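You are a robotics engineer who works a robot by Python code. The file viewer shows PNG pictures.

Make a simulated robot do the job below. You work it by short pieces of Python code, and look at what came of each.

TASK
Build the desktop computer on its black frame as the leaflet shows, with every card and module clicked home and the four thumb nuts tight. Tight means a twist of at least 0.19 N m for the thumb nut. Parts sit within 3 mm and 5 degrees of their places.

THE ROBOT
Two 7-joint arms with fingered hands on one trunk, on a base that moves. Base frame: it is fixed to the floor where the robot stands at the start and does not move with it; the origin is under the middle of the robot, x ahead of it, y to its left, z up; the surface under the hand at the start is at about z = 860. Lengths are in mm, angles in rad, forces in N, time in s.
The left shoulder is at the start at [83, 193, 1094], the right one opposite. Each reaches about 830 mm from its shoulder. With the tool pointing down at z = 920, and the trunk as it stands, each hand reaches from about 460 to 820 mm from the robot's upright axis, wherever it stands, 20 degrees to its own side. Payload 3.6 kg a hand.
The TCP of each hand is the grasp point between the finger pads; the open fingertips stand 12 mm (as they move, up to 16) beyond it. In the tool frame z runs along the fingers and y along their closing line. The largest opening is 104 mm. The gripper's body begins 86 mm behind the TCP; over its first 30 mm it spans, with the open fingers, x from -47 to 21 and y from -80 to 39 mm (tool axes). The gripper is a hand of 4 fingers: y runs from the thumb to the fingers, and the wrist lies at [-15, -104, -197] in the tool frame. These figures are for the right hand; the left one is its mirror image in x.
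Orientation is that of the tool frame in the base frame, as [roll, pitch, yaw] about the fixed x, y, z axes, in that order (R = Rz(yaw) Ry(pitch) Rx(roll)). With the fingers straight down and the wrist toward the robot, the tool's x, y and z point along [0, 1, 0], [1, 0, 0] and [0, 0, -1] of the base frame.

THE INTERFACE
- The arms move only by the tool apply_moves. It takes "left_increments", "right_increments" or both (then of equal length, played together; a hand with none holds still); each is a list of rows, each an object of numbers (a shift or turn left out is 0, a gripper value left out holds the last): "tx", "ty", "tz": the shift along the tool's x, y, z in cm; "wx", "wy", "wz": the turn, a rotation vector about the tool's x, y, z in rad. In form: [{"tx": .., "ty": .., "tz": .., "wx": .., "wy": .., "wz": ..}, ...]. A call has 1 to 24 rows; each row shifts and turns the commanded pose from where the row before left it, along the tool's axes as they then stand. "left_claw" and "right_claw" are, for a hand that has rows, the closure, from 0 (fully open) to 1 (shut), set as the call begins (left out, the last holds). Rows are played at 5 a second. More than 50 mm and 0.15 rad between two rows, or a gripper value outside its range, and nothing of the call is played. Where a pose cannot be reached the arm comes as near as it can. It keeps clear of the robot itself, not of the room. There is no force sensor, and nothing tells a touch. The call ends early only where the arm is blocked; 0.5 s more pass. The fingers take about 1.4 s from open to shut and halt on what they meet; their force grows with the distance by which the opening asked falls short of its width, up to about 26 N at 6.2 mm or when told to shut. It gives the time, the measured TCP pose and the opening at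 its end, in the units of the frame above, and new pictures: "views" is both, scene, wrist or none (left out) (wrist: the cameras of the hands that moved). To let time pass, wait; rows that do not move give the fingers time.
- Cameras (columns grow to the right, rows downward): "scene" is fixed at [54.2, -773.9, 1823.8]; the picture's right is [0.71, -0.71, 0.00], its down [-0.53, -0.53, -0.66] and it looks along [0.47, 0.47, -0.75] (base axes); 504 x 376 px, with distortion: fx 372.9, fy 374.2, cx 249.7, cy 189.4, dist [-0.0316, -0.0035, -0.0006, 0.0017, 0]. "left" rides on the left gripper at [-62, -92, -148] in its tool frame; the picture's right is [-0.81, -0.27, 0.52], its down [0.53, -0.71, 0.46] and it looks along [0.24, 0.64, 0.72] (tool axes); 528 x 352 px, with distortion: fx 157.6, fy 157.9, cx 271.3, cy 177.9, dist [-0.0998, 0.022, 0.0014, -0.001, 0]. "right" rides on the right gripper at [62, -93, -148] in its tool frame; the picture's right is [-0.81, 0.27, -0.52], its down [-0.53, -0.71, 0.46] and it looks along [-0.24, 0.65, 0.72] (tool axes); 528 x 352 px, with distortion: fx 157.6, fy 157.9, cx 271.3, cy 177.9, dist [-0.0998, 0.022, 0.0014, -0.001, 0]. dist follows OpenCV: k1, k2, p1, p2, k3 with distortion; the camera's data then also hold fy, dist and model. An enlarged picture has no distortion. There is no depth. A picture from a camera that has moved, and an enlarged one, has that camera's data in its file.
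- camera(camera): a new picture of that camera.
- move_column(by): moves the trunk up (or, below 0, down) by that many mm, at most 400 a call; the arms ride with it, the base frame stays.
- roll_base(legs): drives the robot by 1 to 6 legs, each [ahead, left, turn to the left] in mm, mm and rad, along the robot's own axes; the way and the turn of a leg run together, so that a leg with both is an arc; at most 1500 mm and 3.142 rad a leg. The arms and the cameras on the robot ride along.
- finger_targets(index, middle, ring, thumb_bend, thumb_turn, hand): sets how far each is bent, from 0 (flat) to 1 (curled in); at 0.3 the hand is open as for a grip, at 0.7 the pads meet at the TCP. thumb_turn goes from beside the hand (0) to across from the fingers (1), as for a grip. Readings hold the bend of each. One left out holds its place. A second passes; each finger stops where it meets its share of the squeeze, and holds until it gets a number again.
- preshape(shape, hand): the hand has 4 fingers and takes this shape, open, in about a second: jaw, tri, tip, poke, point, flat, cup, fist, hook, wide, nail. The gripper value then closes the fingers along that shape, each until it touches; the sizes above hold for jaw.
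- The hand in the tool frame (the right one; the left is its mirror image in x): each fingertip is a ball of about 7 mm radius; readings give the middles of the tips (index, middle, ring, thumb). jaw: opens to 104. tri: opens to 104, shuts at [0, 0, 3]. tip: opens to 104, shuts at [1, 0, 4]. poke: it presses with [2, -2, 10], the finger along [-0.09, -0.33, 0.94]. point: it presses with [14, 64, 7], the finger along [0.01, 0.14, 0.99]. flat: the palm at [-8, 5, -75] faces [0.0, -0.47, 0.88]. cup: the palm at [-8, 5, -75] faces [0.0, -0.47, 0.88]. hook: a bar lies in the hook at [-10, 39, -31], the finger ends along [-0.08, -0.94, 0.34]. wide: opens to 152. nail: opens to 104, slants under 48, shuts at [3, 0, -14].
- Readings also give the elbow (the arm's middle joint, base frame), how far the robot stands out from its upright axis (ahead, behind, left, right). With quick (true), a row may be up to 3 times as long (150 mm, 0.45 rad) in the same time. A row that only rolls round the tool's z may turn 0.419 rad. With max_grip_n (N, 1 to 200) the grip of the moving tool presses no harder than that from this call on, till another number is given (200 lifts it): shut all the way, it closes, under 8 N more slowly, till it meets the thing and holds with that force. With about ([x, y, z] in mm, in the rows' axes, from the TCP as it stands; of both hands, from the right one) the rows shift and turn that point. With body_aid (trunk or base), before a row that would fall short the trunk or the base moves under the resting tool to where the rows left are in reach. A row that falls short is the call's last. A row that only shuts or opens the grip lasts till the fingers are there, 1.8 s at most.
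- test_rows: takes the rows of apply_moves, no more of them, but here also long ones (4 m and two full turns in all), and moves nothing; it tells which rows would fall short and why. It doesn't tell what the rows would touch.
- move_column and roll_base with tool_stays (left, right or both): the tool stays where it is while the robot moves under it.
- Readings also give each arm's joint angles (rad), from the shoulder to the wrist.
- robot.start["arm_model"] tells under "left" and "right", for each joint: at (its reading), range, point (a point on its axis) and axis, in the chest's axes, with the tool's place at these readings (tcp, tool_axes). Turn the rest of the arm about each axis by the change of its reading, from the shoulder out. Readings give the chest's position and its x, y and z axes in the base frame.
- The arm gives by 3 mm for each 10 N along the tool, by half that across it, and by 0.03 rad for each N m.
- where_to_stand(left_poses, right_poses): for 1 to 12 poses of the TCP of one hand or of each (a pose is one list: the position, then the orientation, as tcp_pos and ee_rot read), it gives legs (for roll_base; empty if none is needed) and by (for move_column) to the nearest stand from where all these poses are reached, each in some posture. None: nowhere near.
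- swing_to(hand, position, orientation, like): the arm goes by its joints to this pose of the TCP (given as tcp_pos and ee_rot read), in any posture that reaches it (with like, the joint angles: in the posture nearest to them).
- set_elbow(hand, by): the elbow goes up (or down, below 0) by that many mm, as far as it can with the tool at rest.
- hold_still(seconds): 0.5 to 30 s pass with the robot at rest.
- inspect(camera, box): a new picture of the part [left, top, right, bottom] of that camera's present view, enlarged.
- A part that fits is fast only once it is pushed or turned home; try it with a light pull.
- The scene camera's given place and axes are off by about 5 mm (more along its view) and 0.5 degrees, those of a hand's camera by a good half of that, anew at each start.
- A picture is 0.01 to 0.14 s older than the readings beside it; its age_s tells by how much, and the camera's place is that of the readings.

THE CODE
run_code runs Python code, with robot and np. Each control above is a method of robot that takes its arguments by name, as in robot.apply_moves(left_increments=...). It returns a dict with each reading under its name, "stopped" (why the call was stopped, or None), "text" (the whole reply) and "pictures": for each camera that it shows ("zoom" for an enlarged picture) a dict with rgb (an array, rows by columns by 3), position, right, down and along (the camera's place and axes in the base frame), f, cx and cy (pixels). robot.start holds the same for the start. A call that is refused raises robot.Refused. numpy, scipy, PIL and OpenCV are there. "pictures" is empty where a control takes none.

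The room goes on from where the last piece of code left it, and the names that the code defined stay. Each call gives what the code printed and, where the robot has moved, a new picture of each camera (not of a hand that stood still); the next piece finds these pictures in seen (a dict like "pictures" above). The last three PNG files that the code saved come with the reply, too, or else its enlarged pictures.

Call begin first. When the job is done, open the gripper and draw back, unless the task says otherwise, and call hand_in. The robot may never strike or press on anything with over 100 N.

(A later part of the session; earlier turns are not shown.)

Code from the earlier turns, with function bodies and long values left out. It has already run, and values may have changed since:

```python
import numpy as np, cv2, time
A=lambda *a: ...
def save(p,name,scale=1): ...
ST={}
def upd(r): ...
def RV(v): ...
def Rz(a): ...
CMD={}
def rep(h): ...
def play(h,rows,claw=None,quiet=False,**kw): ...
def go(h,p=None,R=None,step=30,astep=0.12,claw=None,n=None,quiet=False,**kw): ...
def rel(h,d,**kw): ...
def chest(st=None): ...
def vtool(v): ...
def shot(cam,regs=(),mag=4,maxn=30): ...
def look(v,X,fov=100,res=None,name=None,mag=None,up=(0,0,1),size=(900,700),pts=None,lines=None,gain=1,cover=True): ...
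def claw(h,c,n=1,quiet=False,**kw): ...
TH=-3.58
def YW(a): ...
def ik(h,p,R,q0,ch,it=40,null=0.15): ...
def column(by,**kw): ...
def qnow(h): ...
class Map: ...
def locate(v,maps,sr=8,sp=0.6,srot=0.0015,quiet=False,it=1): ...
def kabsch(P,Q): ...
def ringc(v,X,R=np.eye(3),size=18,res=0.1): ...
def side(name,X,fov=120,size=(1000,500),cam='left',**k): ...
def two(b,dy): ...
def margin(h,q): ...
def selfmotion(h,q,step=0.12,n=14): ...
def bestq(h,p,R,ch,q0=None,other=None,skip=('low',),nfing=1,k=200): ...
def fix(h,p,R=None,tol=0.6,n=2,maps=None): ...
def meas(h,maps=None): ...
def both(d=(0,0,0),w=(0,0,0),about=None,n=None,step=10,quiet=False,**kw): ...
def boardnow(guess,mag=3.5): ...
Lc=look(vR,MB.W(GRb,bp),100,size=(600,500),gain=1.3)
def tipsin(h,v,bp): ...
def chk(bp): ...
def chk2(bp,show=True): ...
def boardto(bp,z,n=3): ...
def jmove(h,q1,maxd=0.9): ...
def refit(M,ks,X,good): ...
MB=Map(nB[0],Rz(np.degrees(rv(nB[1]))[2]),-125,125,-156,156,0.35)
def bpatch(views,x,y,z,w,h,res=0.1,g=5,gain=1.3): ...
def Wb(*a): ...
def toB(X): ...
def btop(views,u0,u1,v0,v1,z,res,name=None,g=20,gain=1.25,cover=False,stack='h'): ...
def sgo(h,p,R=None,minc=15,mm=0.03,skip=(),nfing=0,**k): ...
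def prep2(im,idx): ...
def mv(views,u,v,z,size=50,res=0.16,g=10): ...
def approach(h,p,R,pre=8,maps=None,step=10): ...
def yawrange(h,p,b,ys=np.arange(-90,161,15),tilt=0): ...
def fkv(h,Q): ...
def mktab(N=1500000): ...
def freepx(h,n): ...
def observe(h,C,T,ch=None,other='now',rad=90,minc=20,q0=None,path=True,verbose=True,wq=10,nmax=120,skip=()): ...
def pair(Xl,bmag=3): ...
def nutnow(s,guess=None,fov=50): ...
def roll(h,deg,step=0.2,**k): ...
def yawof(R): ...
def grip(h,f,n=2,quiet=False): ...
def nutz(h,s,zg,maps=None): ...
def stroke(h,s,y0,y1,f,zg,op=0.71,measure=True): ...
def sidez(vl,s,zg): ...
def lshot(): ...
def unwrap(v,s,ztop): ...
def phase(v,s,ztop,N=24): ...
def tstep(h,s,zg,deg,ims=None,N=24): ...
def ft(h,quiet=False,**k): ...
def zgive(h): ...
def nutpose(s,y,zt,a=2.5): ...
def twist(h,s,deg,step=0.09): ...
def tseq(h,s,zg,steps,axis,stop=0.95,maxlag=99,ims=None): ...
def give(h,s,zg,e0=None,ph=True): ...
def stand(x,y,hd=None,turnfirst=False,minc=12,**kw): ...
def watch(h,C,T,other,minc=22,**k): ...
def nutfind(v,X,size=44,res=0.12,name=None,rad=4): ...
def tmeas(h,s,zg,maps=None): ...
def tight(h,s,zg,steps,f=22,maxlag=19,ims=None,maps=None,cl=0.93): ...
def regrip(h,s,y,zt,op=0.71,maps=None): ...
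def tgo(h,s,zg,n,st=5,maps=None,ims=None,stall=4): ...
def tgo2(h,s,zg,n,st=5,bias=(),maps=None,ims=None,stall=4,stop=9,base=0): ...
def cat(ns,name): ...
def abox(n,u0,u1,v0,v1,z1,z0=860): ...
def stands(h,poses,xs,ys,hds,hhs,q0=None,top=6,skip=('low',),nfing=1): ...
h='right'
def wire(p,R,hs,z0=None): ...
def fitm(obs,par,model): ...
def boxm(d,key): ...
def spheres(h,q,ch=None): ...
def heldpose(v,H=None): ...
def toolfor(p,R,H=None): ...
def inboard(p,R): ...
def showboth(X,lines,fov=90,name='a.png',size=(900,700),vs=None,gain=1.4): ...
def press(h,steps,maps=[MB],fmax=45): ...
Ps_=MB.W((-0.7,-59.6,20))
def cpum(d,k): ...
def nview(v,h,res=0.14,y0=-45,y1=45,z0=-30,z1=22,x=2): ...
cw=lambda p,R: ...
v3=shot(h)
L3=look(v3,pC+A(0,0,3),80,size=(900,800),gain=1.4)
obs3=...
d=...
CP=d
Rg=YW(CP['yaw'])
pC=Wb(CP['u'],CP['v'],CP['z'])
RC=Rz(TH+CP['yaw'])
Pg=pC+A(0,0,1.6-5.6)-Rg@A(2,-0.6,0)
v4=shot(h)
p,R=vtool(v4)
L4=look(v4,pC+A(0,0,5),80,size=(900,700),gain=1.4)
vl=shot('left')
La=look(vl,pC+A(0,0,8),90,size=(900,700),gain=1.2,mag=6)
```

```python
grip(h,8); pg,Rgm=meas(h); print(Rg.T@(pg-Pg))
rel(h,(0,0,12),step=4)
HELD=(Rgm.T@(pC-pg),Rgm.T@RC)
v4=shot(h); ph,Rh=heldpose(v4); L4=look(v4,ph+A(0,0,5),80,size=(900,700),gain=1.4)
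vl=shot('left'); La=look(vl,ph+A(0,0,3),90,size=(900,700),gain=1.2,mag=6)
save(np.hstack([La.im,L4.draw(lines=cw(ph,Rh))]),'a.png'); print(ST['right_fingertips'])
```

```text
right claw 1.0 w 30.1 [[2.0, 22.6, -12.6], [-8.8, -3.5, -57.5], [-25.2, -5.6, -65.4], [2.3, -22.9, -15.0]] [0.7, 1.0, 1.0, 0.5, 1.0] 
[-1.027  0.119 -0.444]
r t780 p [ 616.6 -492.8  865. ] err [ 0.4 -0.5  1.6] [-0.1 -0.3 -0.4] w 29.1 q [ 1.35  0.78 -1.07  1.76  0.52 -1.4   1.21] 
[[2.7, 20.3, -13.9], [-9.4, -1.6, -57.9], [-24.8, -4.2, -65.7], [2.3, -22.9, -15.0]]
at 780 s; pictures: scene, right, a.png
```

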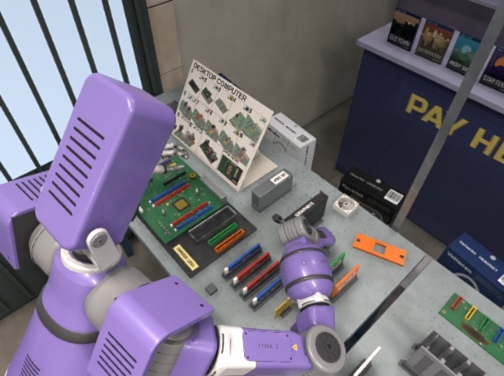

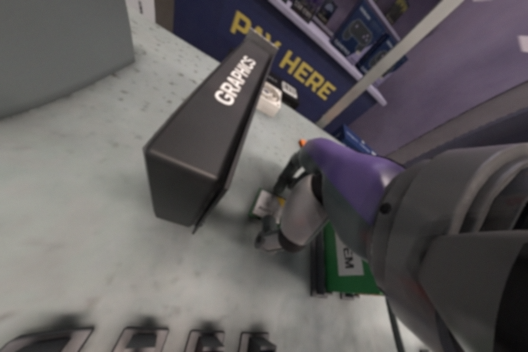

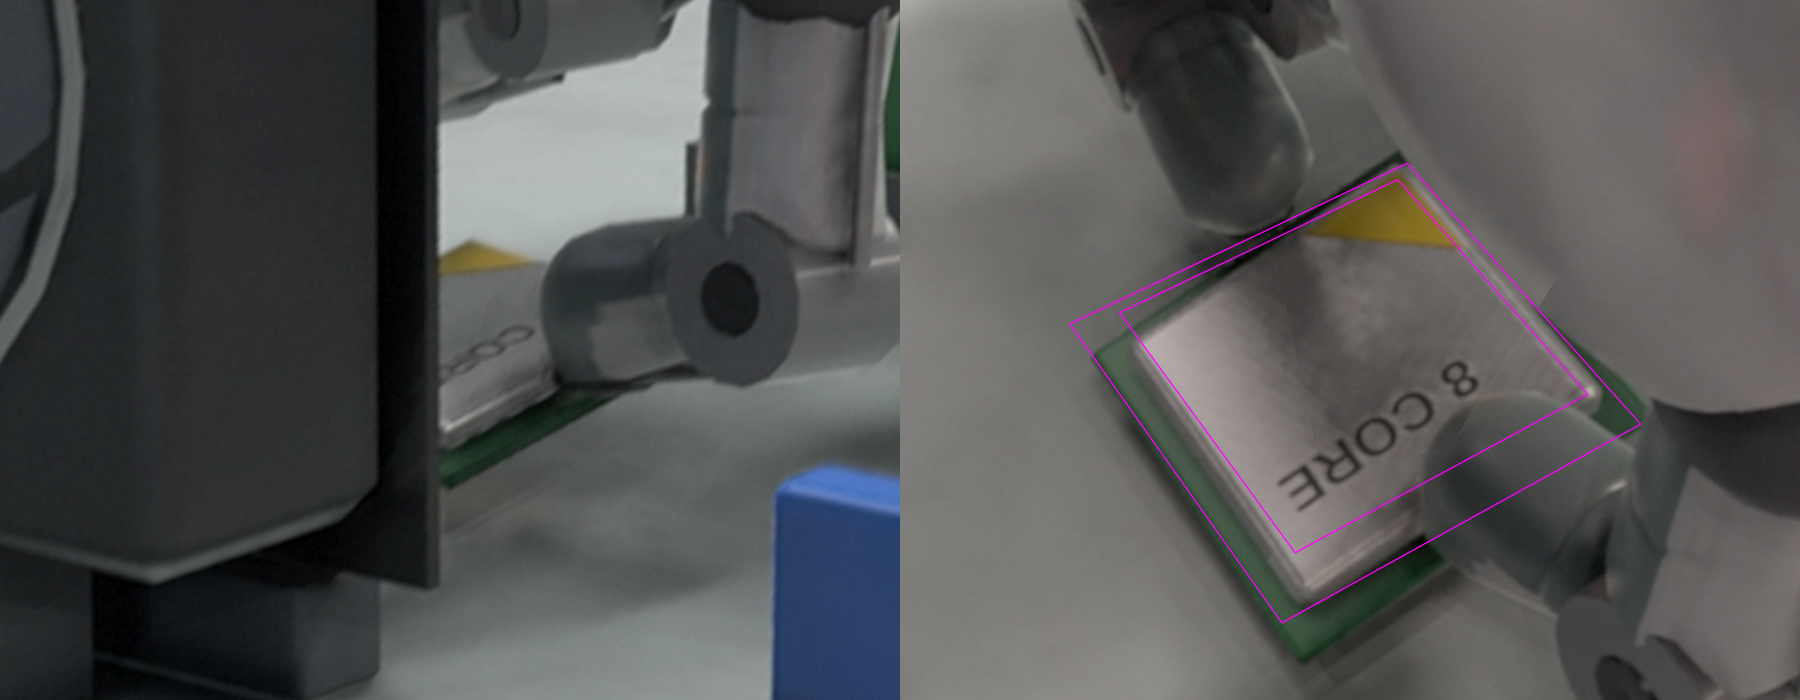

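```python
def ownlook(fov=70,size=(800,650)):
    v=shot(h); p,R=vtool(v); return look(v,p+R@A(2,0,-3),fov,size=size,gain=1.4,up=-R[:,2])
La=ownlook()
play(h,[{'ty':0.8},{'ty':-1.6},{'ty':1.6},{'ty':-0.8},{'tx':0.5},{'tx':-1.0},{'tx':0.5},{'tz':-0.8},{'tz':0.8},{'wz':0.12},{'wz':-0.12}])
upd(robot.hold_still(seconds=20)); Lb=ownlook(); save(np.hstack([La.im,Lb.im]),'a.png'); print(ST['right_fingertips'],ST['right_width'])
```

```text
r t782 p [ 616.1 -492.6  864.6] err [-0.1 -0.3  1.2] [-0.2 -0.3 -0.1] w 28.9 q [ 1.35  0.78 -1.07  1.76  0.52 -1.4   1.21] 
[[2.4, 21.7, -13.1], [-8.3, -2.9, -58.8], [-25.2, -4.2, -65.4], [0.9, -22.8, -15.0]] 27.9
at 802 s; pictures: scene, a.png
```

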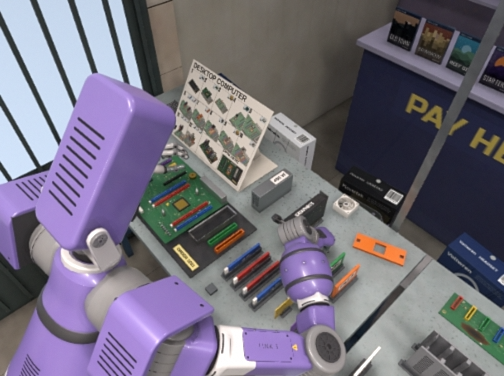

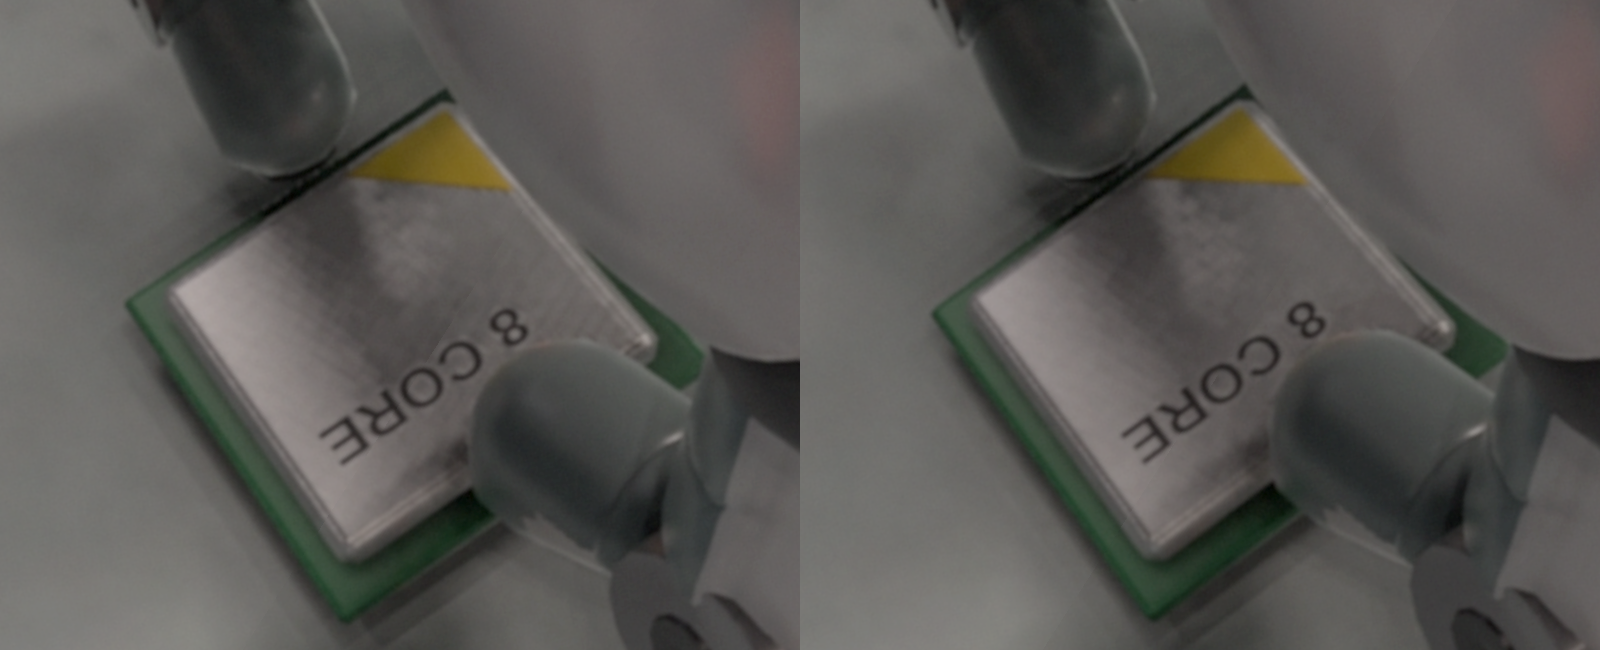

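```python
rel(h,(0,0,-9),step=2); claw(h,0.62,n=3); rel(h,(0,0,24),step=8); claw(h,0.675,n=3,max_grip_n=200)
v3=shot(h); L3=look(v3,pC+A(0,0,3),80,size=(900,800),gain=1.4); L3.save('a.png'); print(vtool(v3)[0]-pC)
```

```text
r t804 p [ 616.2 -492.3  856.1] err [ 0.  -0.   1.7] [-0.2 -0.3 -0.1] w 27.9 q [ 1.34  0.77 -1.08  1.74  0.5  -1.38  1.21] 
right claw 0.62 w 40.4 [[1.6, 26.7, -14.0], [-9.1, -4.6, -47.7], [-24.7, -6.7, -55.8], [1.0, -27.9, -14.4]] [0.65, 0.93, 0.95, 0.43, 1.0] 
r t806 p [ 616.5 -493.9  878.5] err [ 0.3 -1.6  0.1] [-0.2 -0.3 -0.1] w 40.5 q [ 1.37  0.78 -1.05  1.78  0.54 -1.43  1.19] 
right claw 0.675 w 32.6 [[2.7, 23.9, -14.4], [-9.0, -3.4, -47.3], [-24.7, -6.7, -55.8], [1.7, -24.4, -15.3]] [0.69, 0.93, 0.95, 0.5, 1.0] 
[ 0.049 -3.382 21.781]
at 807 s; pictures: scene, right, a.png
```

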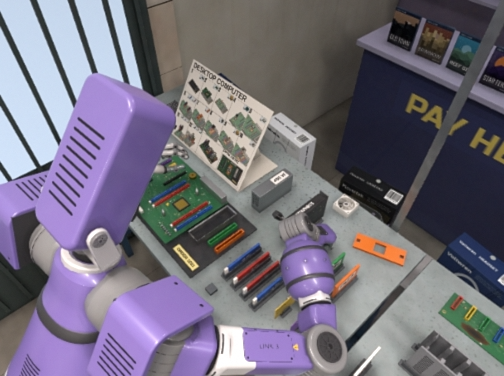

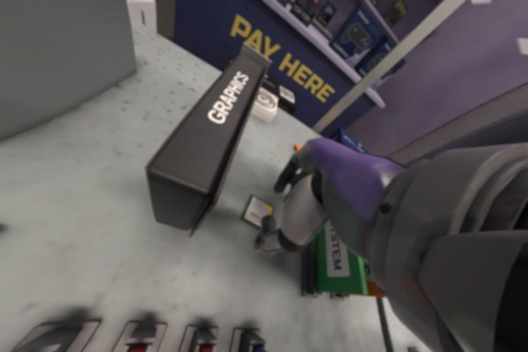

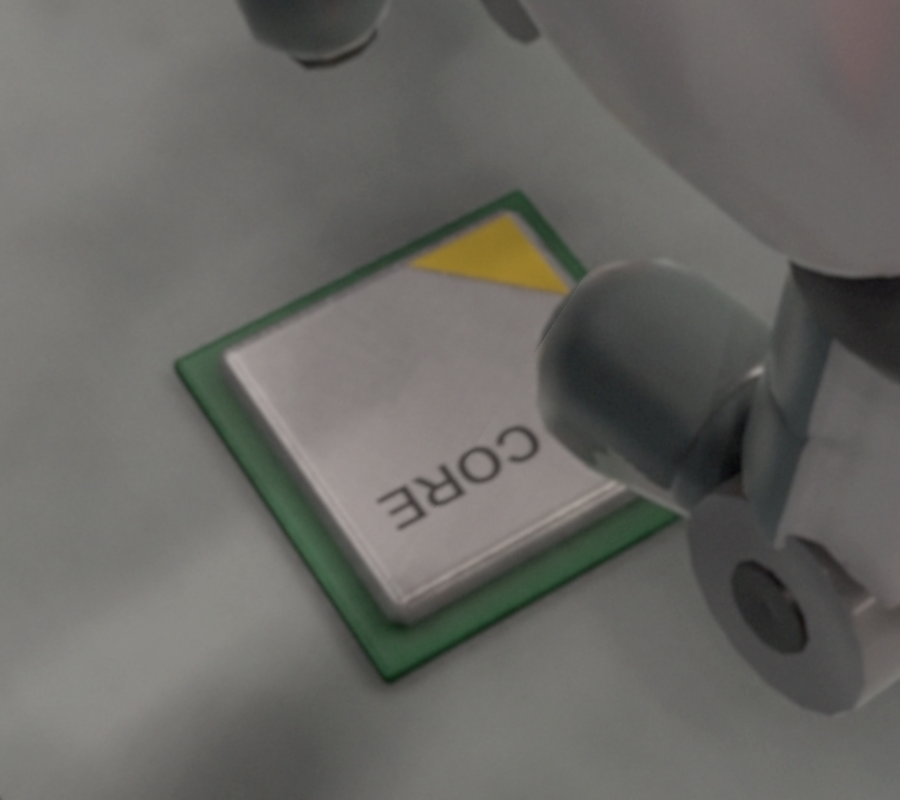

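```python
obs3=[(L3.o(174,364),(1,1,1)),(L3.o(521,189),(1,-1,1)),(L3.o(390,680),(-1,1,1)),(L3.o(223,351),(1,1,2)),(L3.o(512,209),(1,-1,2)),(L3.o(404,607),(-1,1,2))]
d=fitm(obs3,dict(u=(639,10),v=(-446,10),z=(858.1,0.05),yaw=(-11,5),a=(37.3,0.1),l=(30.2,0.1),t=(1.6,0.01),h=(3,.1)),cpum); CP=d
p,R=vtool(v3)
Rg=YW(CP['yaw']); pC=Wb(CP['u'],CP['v'],CP['z']); RC=Rz(TH+CP['yaw']); Pg=pC+A(0,0,1.6-5.6)-Rg@A(-2.5,-0.5,0)
go(h,CMD[h][0]+(Pg+A(0,0,8)-p),Rg,step=6); fix(h,Pg+A(0,0,5),Rg,n=2,tol=0.5); rel(h,(0,0,-6),step=2)
pg,Rgm=meas(h); print(Rg.T@(pg-Pg))
if abs((pg-Pg)[2])<1.0:
    grip(h,8); pg,Rgm=meas(h); rel(h,(0,0,12),step=4)
HELD=(Rgm.T@(pC-pg),Rgm.T@RC)
v4=shot(h); ph,Rh=heldpose(v4); L4=look(v4,ph+A(0,0,5),80,size=(900,700),gain=1.4)
vl=shot('left'); La=look(vl,ph+A(0,0,3),90,size=(900,700),gain=1.2,mag=6)
save(np.hstack([La.im,L4.draw(lines=cw(ph,Rh))]),'a.png'); print(ST['right_fingertips'],HELD[0])
```

```text
u=644.61(0.13) v=-450.65(0.12) z=858.10(0.05) yaw=-10.53(0.28) a=37.32(0.09) l=30.22(0.09) t=1.60(0.01) h=3.04(0.10) | res [0.23 0.08 0.15 0.33 0.2  0.16]
r t808 p [ 615.2 -488.2  861.3] err [-0.7 -1.7  0.7] [-0.2  0.1 -0.4] w 32.9 q [ 1.34  0.76 -1.06  1.75  0.5  -1.42  1.21] 
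fix right [ 0.45  0.11 -0.41] [-0.23 -0.1  -0.24] q [ 1.34  0.75 -1.07  1.75  0.49 -1.41  1.22]
r t810 p [ 615.9 -488.1  853.2] err [-0.9 -1.1  2.1] [-0.  -0.2 -0.2] w 33.0 q [ 1.33  0.75 -1.07  1.74  0.48 -1.4   1.22] 
[-0.802  0.572  0.212]
right claw 1.0 w 29.7 [[1.3, 22.3, -13.2], [-8.8, -2.9, -57.5], [-25.3, -6.5, -63.2], [2.4, -22.9, -15.2]] [0.7, 0.99, 1.0, 0.5, 1.0] 
r t813 p [ 616.1 -488.8  864.9] err [-0.7 -1.8  1.8] [-0.  -0.2 -0.2] w 29.3 q [ 1.35  0.76 -1.08  1.76  0.5  -1.41  1.22] 
[[1.9, 21.8, -13.8], [-9.2, -2.7, -59.2], [-26.1, -4.6, -65.6], [2.4, -22.9, -15.2]] [-1.849 -1.229 -3.879]
at 813 s; pictures: scene, right, a.png
```

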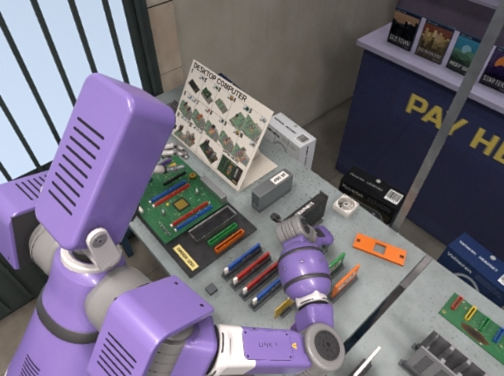

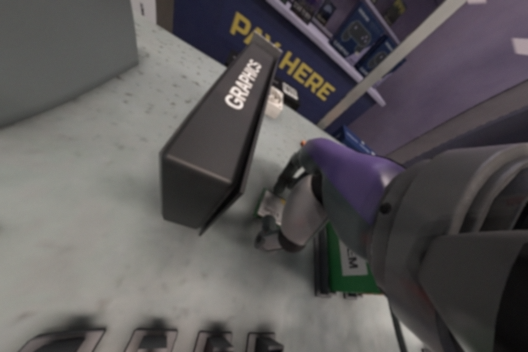

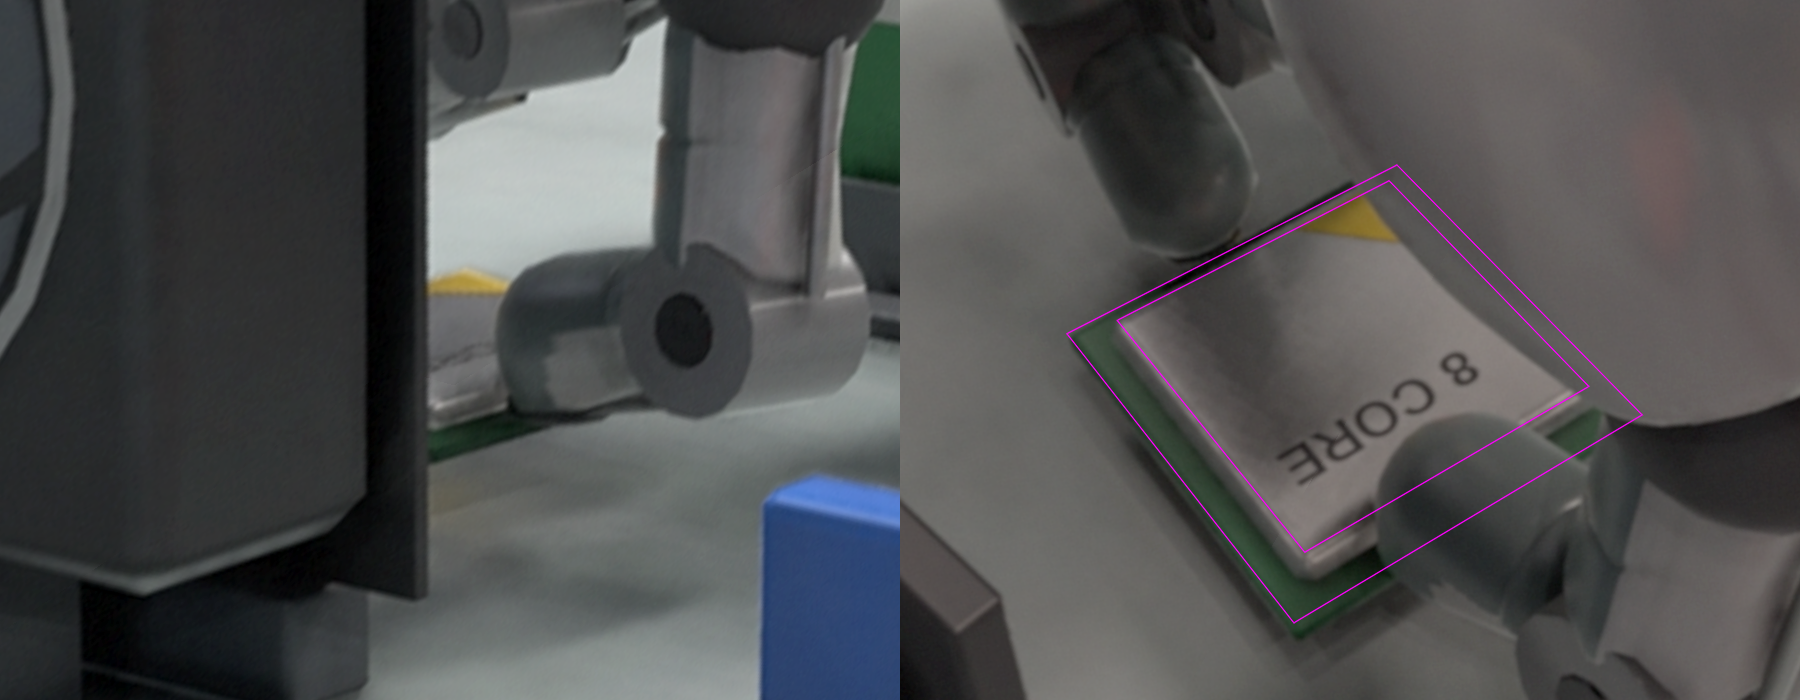

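```python
La=ownlook(size=(600,500))
rel(h,(0,0,30),step=8); sgo(h,CMD[h][0]+A(0,0,95),step=15,minc=0)
sgo(h,(480,-400,1000),YW(20),step=20,astep=0.08)
Lb=ownlook(size=(600,500)); print(ST['right_width'])
column(30); stand(20,-70); stand(45,-70)
Ps_=MB.W((-0.7,-59.6,0))
sgo(h,Ps_+A(0,0,110),YW(90),step=20,astep=0.08); sgo(h,Ps_+A(0,0,100),YW(135),astep=0.08); sgo(h,Ps_+A(0,0,70),YW(179.9),astep=0.08)
Lc=ownlook(size=(600,500)); save(np.hstack([La.im,Lb.im,Lc.im]),'a.png')
```

```text
r t814 p [ 617.  -487.5  895.3] err [ 0.2 -0.5  2.2] [-0.  -0.2 -0.2] w 29.3 q [ 1.39  0.77 -1.04  1.79  0.55 -1.48  1.2 ] 
Traceback (most recent call last):
  File "code146", line 2, in <module>
    rel(h,(0,0,30),step=8); sgo(h,CMD[h][0]+A(0,0,95),step=15,minc=0)
                            ~~~^^^^^^^^^^^^^^^^^^^^^^^^^^^^^^^^^^^^^^
RuntimeError: sgo: margin 0.42 clear -6 low q [ 1.69  0.82 -1.16  1.85  0.78 -1.58  1.23]
at 814 s; pictures: scene, right, 3333_zoom.png, 3334_zoom.png
```

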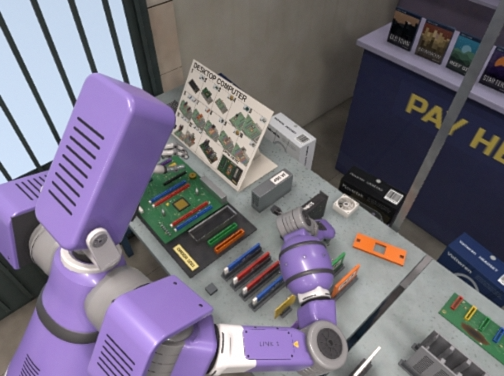

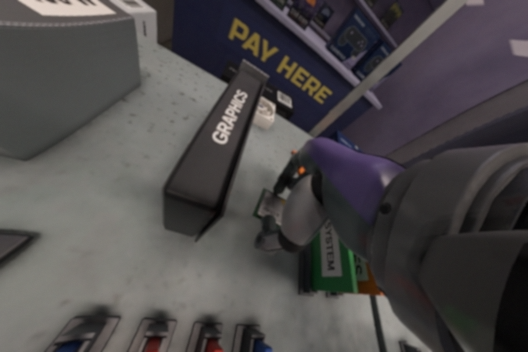

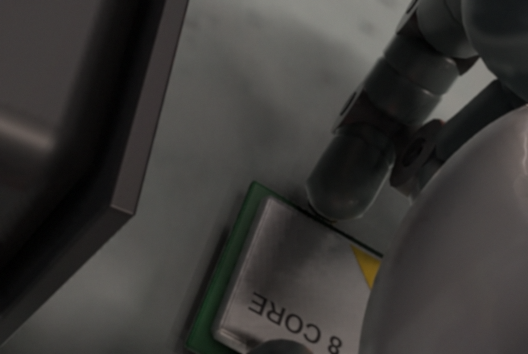

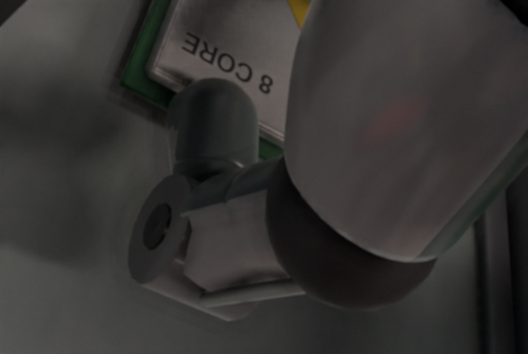

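```python
rel(h,(0,0,95),step=15)
sgo(h,(480,-400,1000),YW(20),step=20,astep=0.08)
Lb=ownlook(size=(600,500)); print(ST['right_width'])
column(30); stand(20,-70); stand(45,-70)
Ps_=MB.W((-0.7,-59.6,0))
sgo(h,Ps_+A(0,0,110),YW(90),step=20,astep=0.08); sgo(h,Ps_+A(0,0,100),YW(135),astep=0.08); sgo(h,Ps_+A(0,0,70),YW(179.9),astep=0.08)
Lc=ownlook(size=(600,500)); save(np.hstack([La.im,Lb.im,Lc.im]),'a.png')
```

```text
r t816 p [ 617.  -487.   989.6] err [0.2 0.  1.5] [-0.  -0.2 -0.2] w 29.2 q [ 1.55  0.77 -0.96  1.85  0.69 -1.67  1.14] 
r t818 p [ 478.6 -399.9 1001. ] err [-1.4  0.1  1. ] [-0.3 -0.1 -0.1] w 29.2 q [ 1.51  0.82 -0.97  2.35  0.85 -1.68  1.05] 
29.2
trunk 130.0 
base [ 22.6   -69.2     5.271] t 822.1 out [509.0, 260.0, 521.0, 447.0] 
base [ 42.9   -71.4     5.157] t 823.5 out [509.0, 260.0, 521.0, 446.0] 
r t827 p [438.6 -76.9 987.5] err [-1.5  0.7 -2.3] [ 0.1 -0.1  0.3] w 29.2 q [ 1.19  0.67 -0.78  2.14  1.34 -1.44 -0.27] 
r t829 p [439.2 -79.1 978.3] err [-0.9 -1.5 -1.5] [0.2 0.  0.2] w 29.2 q [ 1.32  0.52 -0.87  1.79  1.68 -1.71 -1.06] 
r t832 p [439.3 -79.2 949.1] err [-0.8 -1.6 -0.7] [-0.2  0.2  0.2] w 29.2 q [ 1.66  0.4  -1.4   1.52  1.92 -1.8  -1.81]
at 832 s; pictures: scene, right, left, a.png
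```

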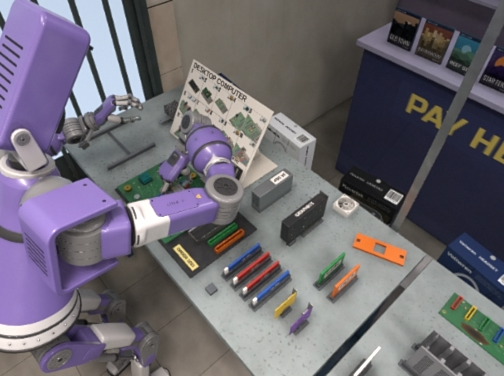

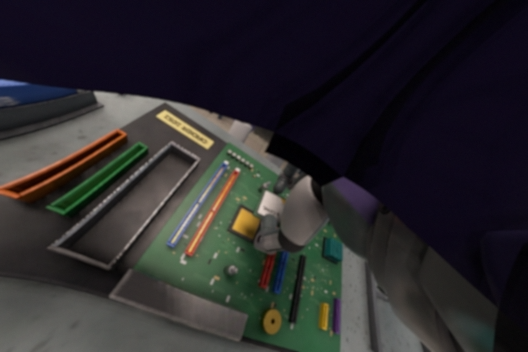

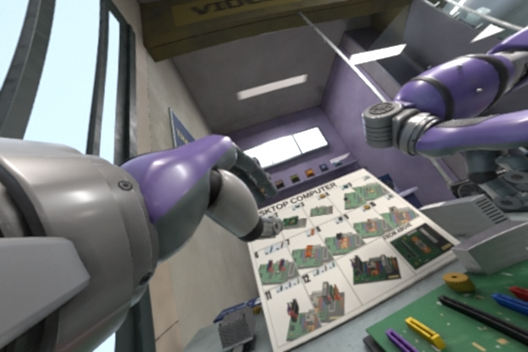

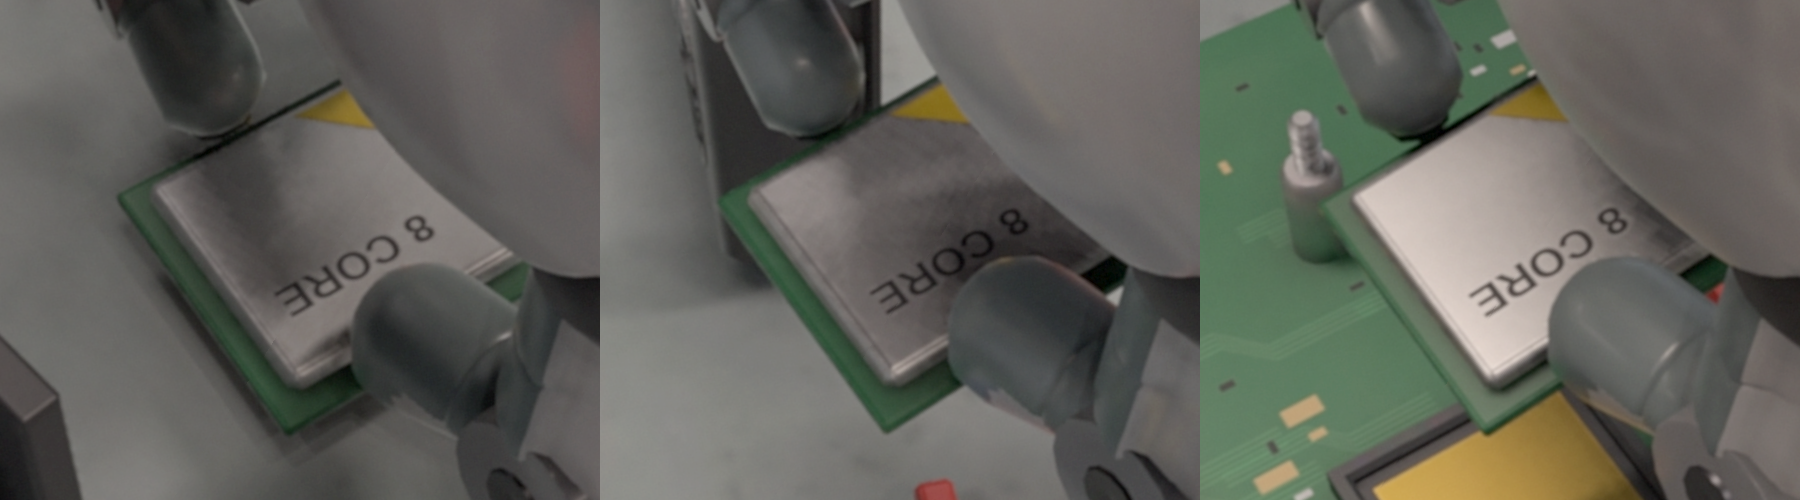

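```python
upd(robot.set_elbow(hand='right',by=60)); rep('right')
oS=[spheres('right',qnow('right')),spheres('right',ik('right',Ps_,YW(180),qnow('right'),chest())[0])]
o=observe('left',(380,200,980),Ps_+A(0,0,10),other=oS,minc=30)
```

```text
r t833 p [439.3 -79.  949.2] err [-0.8 -1.4 -0.6] [-0.2  0.2  0.1] w 25.9 q [ 1.91  0.4  -1.75  1.53  2.15 -1.57 -1.92] 
1951 cands
sc-10 q [ 0.59  1.02 -0.5   2.03 -0.46  0.58  0.41] tcp [ 490.   64. 1042.] z [ 0.82 -0.53 -0.22] cam [380. 200. 980.] clr 56 low path 56 low m0.48
sc-9 q [ 0.59  1.02 -0.5   2.06 -0.66  0.52  0.54] tcp [ 495.   64. 1030.] z [ 0.84 -0.47 -0.26] cam [380. 200. 980.] clr 53 other path 53 other m0.45
sc-9 q [ 0.82  1.   -0.74  1.83 -0.4   0.66  0.95] tcp [506.  66. 998.] z [ 0.56 -0.64 -0.52] cam [380. 200. 980.] clr 56 low path 56 low m0.69
at 833 s; pictures: scene, right
```

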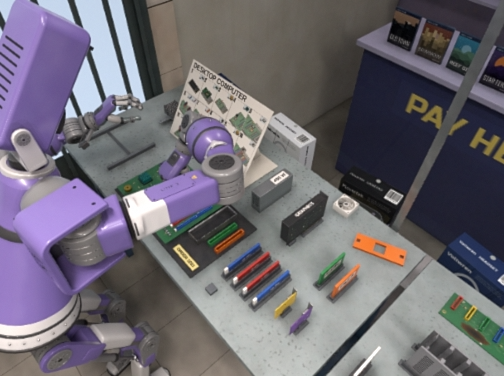

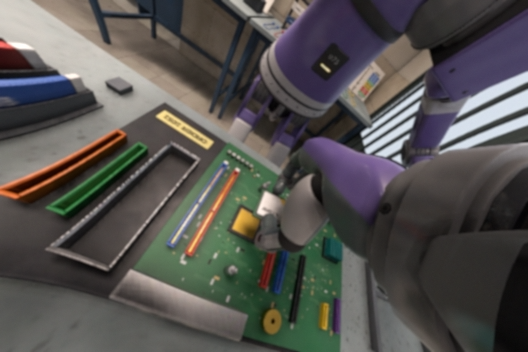

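```python
RCs=MB.R@Rz(180)
p,R=toolfor(Ps_+A(0,0,45),RCs); fix(h,p,R,maps=[MB],n=1); rel(h,(0,0,-25),step=6)
print(watch('left',(390,230,975),Ps_+A(0,0,10),oS,minc=30))
def pair(X=None,bmag=3,lm=None):
    vr=shot('right',[MB.pts()],bmag,maxn=8); locate(vr,[MB],quiet=True)
    lm=lm or LM; vl=shot('left',[M.pts() for M in lm],bmag,maxn=6); locate(vl,lm)
    return vl,vr
LM=[MB]
csock=wire(Ps_,MB.R,(20,20,6),0)[1:2]
Ls=showboth(Ps_+A(0,0,14),lambda ph,Rh:cw(ph,Rh)+csock,90)
```

```text
fix right [ 1.   -0.78  0.6 ] [ 0.15 -0.19 -0.09] q [ 1.85  0.4  -1.76  1.51  2.1  -1.54 -1.94]
r t835 p [439.6 -79.6 895.6] err [-0.2 -1.5 -0.9] [ 0.  0. -0.] w 25.8 q [ 1.82  0.38 -1.79  1.47  2.08 -1.5  -1.97] 
watch q [ 0.42  1.01 -0.32  2.06 -0.52  0.63  0.08] cam [390. 230. 975.] tcp [ 486.   90. 1050.] clr (np.float64(50.57002562686738), 'low') (np.float64(50.57002562686738), 'low')
l t836 p [ 501.6  138.8 1072.2] err [-0.8 -0.1 -0.7] [-0.3  0.   0.2] w 28.1 q [ 0.26  0.97 -0.15  2.08 -0.04  0.45  0.33] 
l t838 p [ 486.1   90.7 1049.5] err [ 0.1  0.5 -0.5] [ 0.2 -0.1 -0.1] w 28.1 q [ 0.42  1.01 -0.32  2.06 -0.51  0.62  0.07] 
True
loc left n [281] inl 278 e0.35 d [-0.89 -0.27  0.22] [ 0.06 -0.    0.16] sd [0.04 0.03 0.04]
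held [ -0.5  -58.67  20.2 ] [ -0.46  -0.26 179.94] cmd err [-0.74 -0.38 -0.37] w 25.0
at 838 s; pictures: scene, right, left, a.png
```

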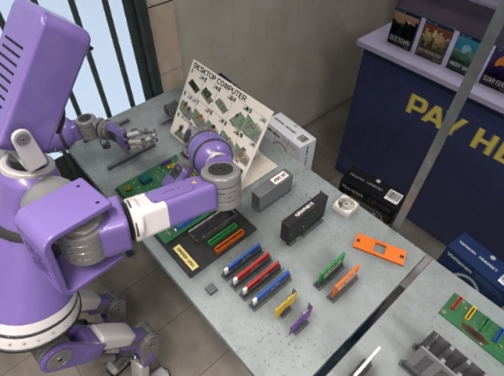

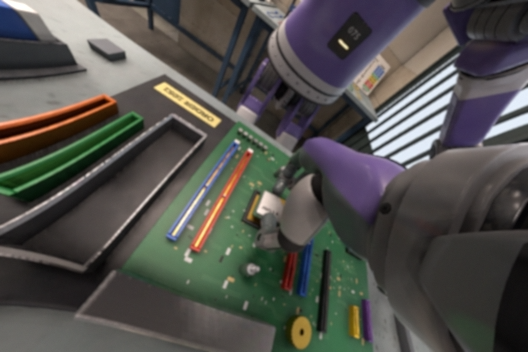

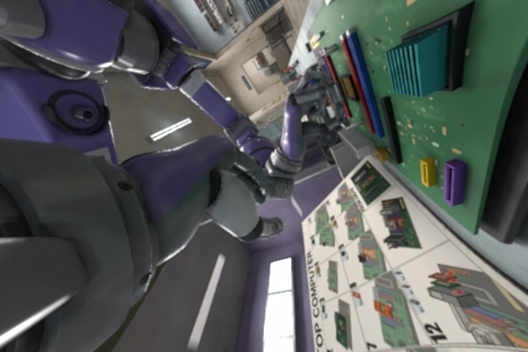

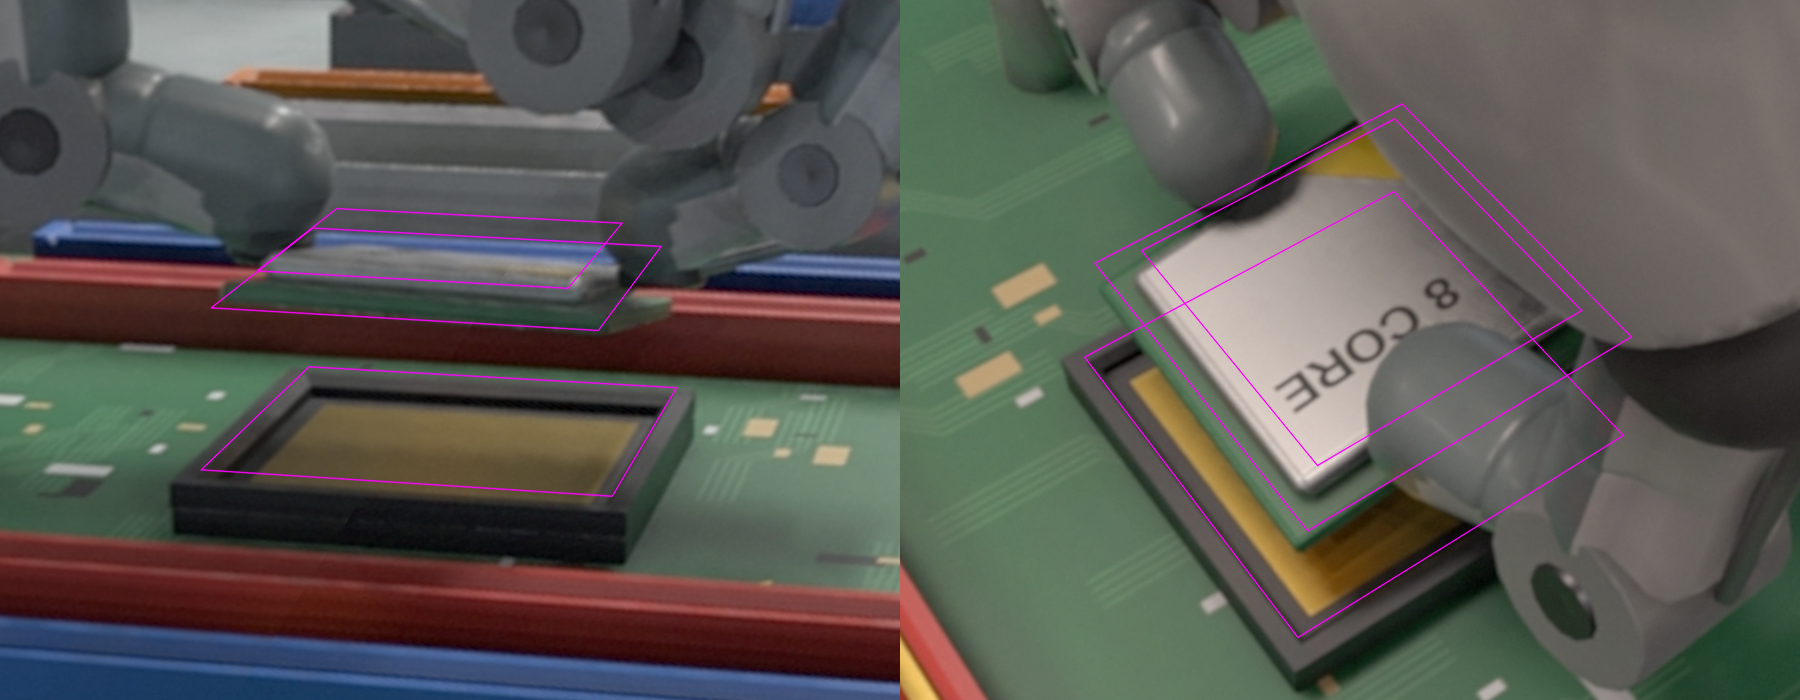

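```python
Ll,Lr=Ls
def rigid(obs,p0,R0_,sp=5,sr=10):
    def m(d,k): return p0+A(d['x'],d['y'],d['z'])+RV(np.radians([d['rx'],d['ry'],d['rz']]))@R0_@A(k)
    d=fitm(obs,dict(x=(0,sp),y=(0,sp),z=(0,sp),rx=(0,sr),ry=(0,sr),rz=(0,sr)),m)
    return p0+A(d['x'],d['y'],d['z']),RV(np.radians([d['rx'],d['ry'],d['rz']]))@R0_
a,l=18.65,15.1
ob=[(Ll.o(222,288),(a,a,1.6)),(Ll.o(600,313),(-a,a,1.6)),(Ll.o(672,298),(-a,-a,1.6)),(Ll.o(268,263),(l,l,4.6)),(Ll.o(572,287),(-l,l,4.6)),
    (Lr.o(201,282),(-a,-a,1.6)),(Lr.o(400,546),(a,-a,1.6)),(Lr.o(238,277),(-l,-l,4.6)),(Lr.o(410,487),(l,-l,4.6))]
ph,Rh=rigid(ob,Ps_+A(0,0,19),MB.R); print(inboard(ph,Rh))
def sethold(v,ph,Rh):
    global HELD
    p,R=vtool(v); HELD=(R.T@(ph-p),R.T@Rh)
sethold(Lr.v,ph,Rh)
p,R=toolfor(Ps_+A(0,0,11),MB.R); pm,Rr=vtool(Lr.v)
go(h,CMD[h][0]+p-pm,R@Rr.T@CMD[h][1],step=2,astep=0.03); fix(h,p,R,maps=[MB],n=1)
Ls=showboth(Ps_+A(0,0,10),lambda ph,Rh:cw(ph,Rh)[:1]+csock,80)
```

```text
x=-0.56(0.13) y=1.36(0.16) z=-0.67(0.14) rx=10.30(0.54) ry=-1.45(0.46) rz=-1.18(0.31) | res [0.49 0.56 0.15 0.32 0.63 0.24 0.32 0.56 0.39]
(array([ -1.35, -58.28,  18.33]), array([10.37, -0.8 , -1.18]))
r t839 p [438.7 -79.6 888.4] err [-1.7  0.2 -1.2] [0.3 0.1 0. ] w 25.0 q [ 1.82  0.25 -1.84  1.34  2.07 -1.62 -1.91] 
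fix right [-0.12 -0.12 -0.32] [-0.01  0.07 -0.04] q [ 1.82  0.25 -1.84  1.34  2.07 -1.62 -1.91]
loc left n [271] inl 269 e0.36 d [-0.73 -0.15  0.38] [ 0.03 -0.02  0.12] sd [0.04 0.03 0.04]
held [ -0.81 -59.73  10.68] [-0.02  0.07 -0.04] cmd err [-1.   -0.3  -0.89] w 25.0
at 840 s; pictures: scene, right, a.png
```

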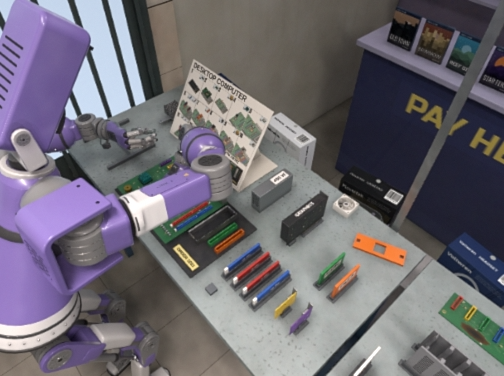

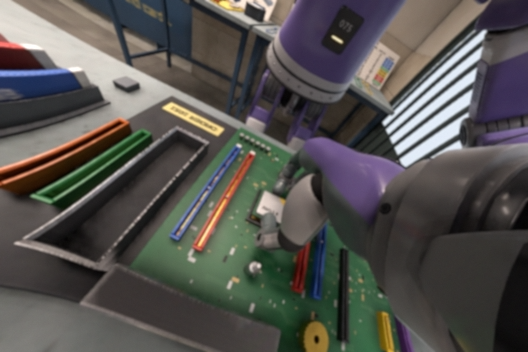

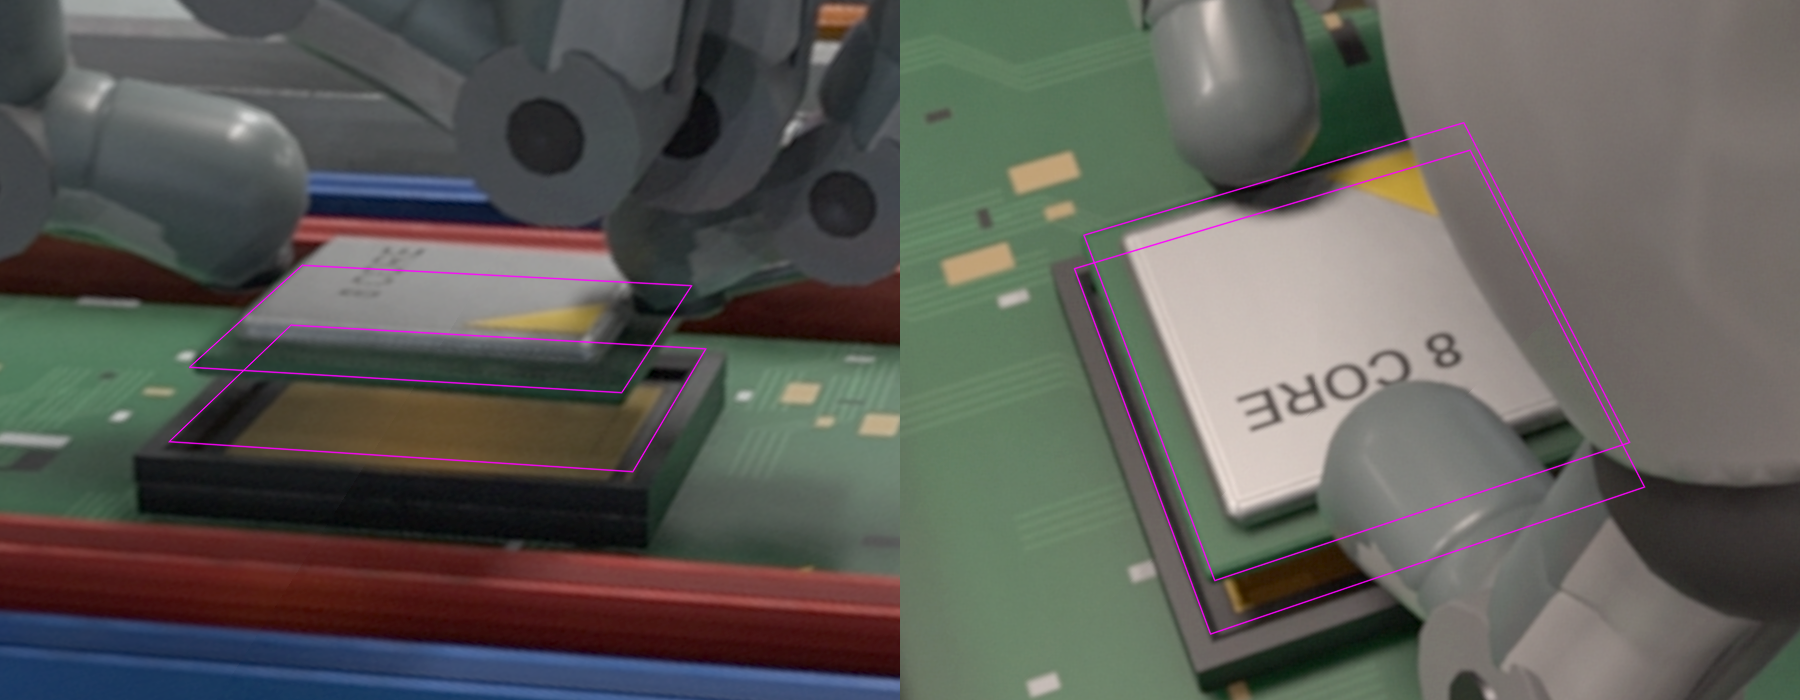

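```python
rel(h,(0,0,-6.8),step=1.5)
Ls=showboth(Ps_+A(0,0,8),lambda ph,Rh:[],80,name='a.png',size=(900,550))
claw(h,0.68,n=3); rel(h,(0,0,45),step=8)
Ls=showboth(Ps_+A(0,0,8),lambda ph,Rh:cw(Ps_+A(0,0,3),MB.R),80,name='b.png',size=(900,650))
```

```text
r t841 p [439.6 -79.7 882.6] err [-0.9  0.3 -0.4] [ 0.1 -0.   0.1] w 25.4 q [ 1.8   0.25 -1.85  1.33  2.06 -1.61 -1.91] 
loc left n [267] inl 263 e0.32 d [-0.73 -0.12  0.57] [ 0.07 -0.03  0.12] sd [0.04 0.03 0.04]
held [ -0.4  -60.4    4.55] [-0.19 -0.14 -0.03] cmd err [-0.62 -1.   -0.21] w 25.4
right claw 0.68 w 33.1 [[2.3, 24.0, -14.9], [-9.7, -4.0, -47.2], [-25.4, -7.6, -56.1], [1.9, -23.6, -15.3]] [0.69, 0.93, 0.95, 0.5, 1.0] 
r t844 p [438.3 -79.3 928.7] err [-2.2  0.7  0.7] [0.2 0.  0. ] w 33.1 q [ 1.88  0.28 -1.81  1.4   2.12 -1.66 -1.85] 
loc left n [285] inl 281 e0.35 d [-0.71 -0.25  0.4 ] [ 0.03 -0.    0.14] sd [0.04 0.03 0.04]
held [ -1.86 -59.67  50.4 ] [-0.16 -0.15  0.  ] cmd err [-2.04 -0.18  0.64] w 33.1
at 844 s; pictures: scene, right, a.png, b.png
```

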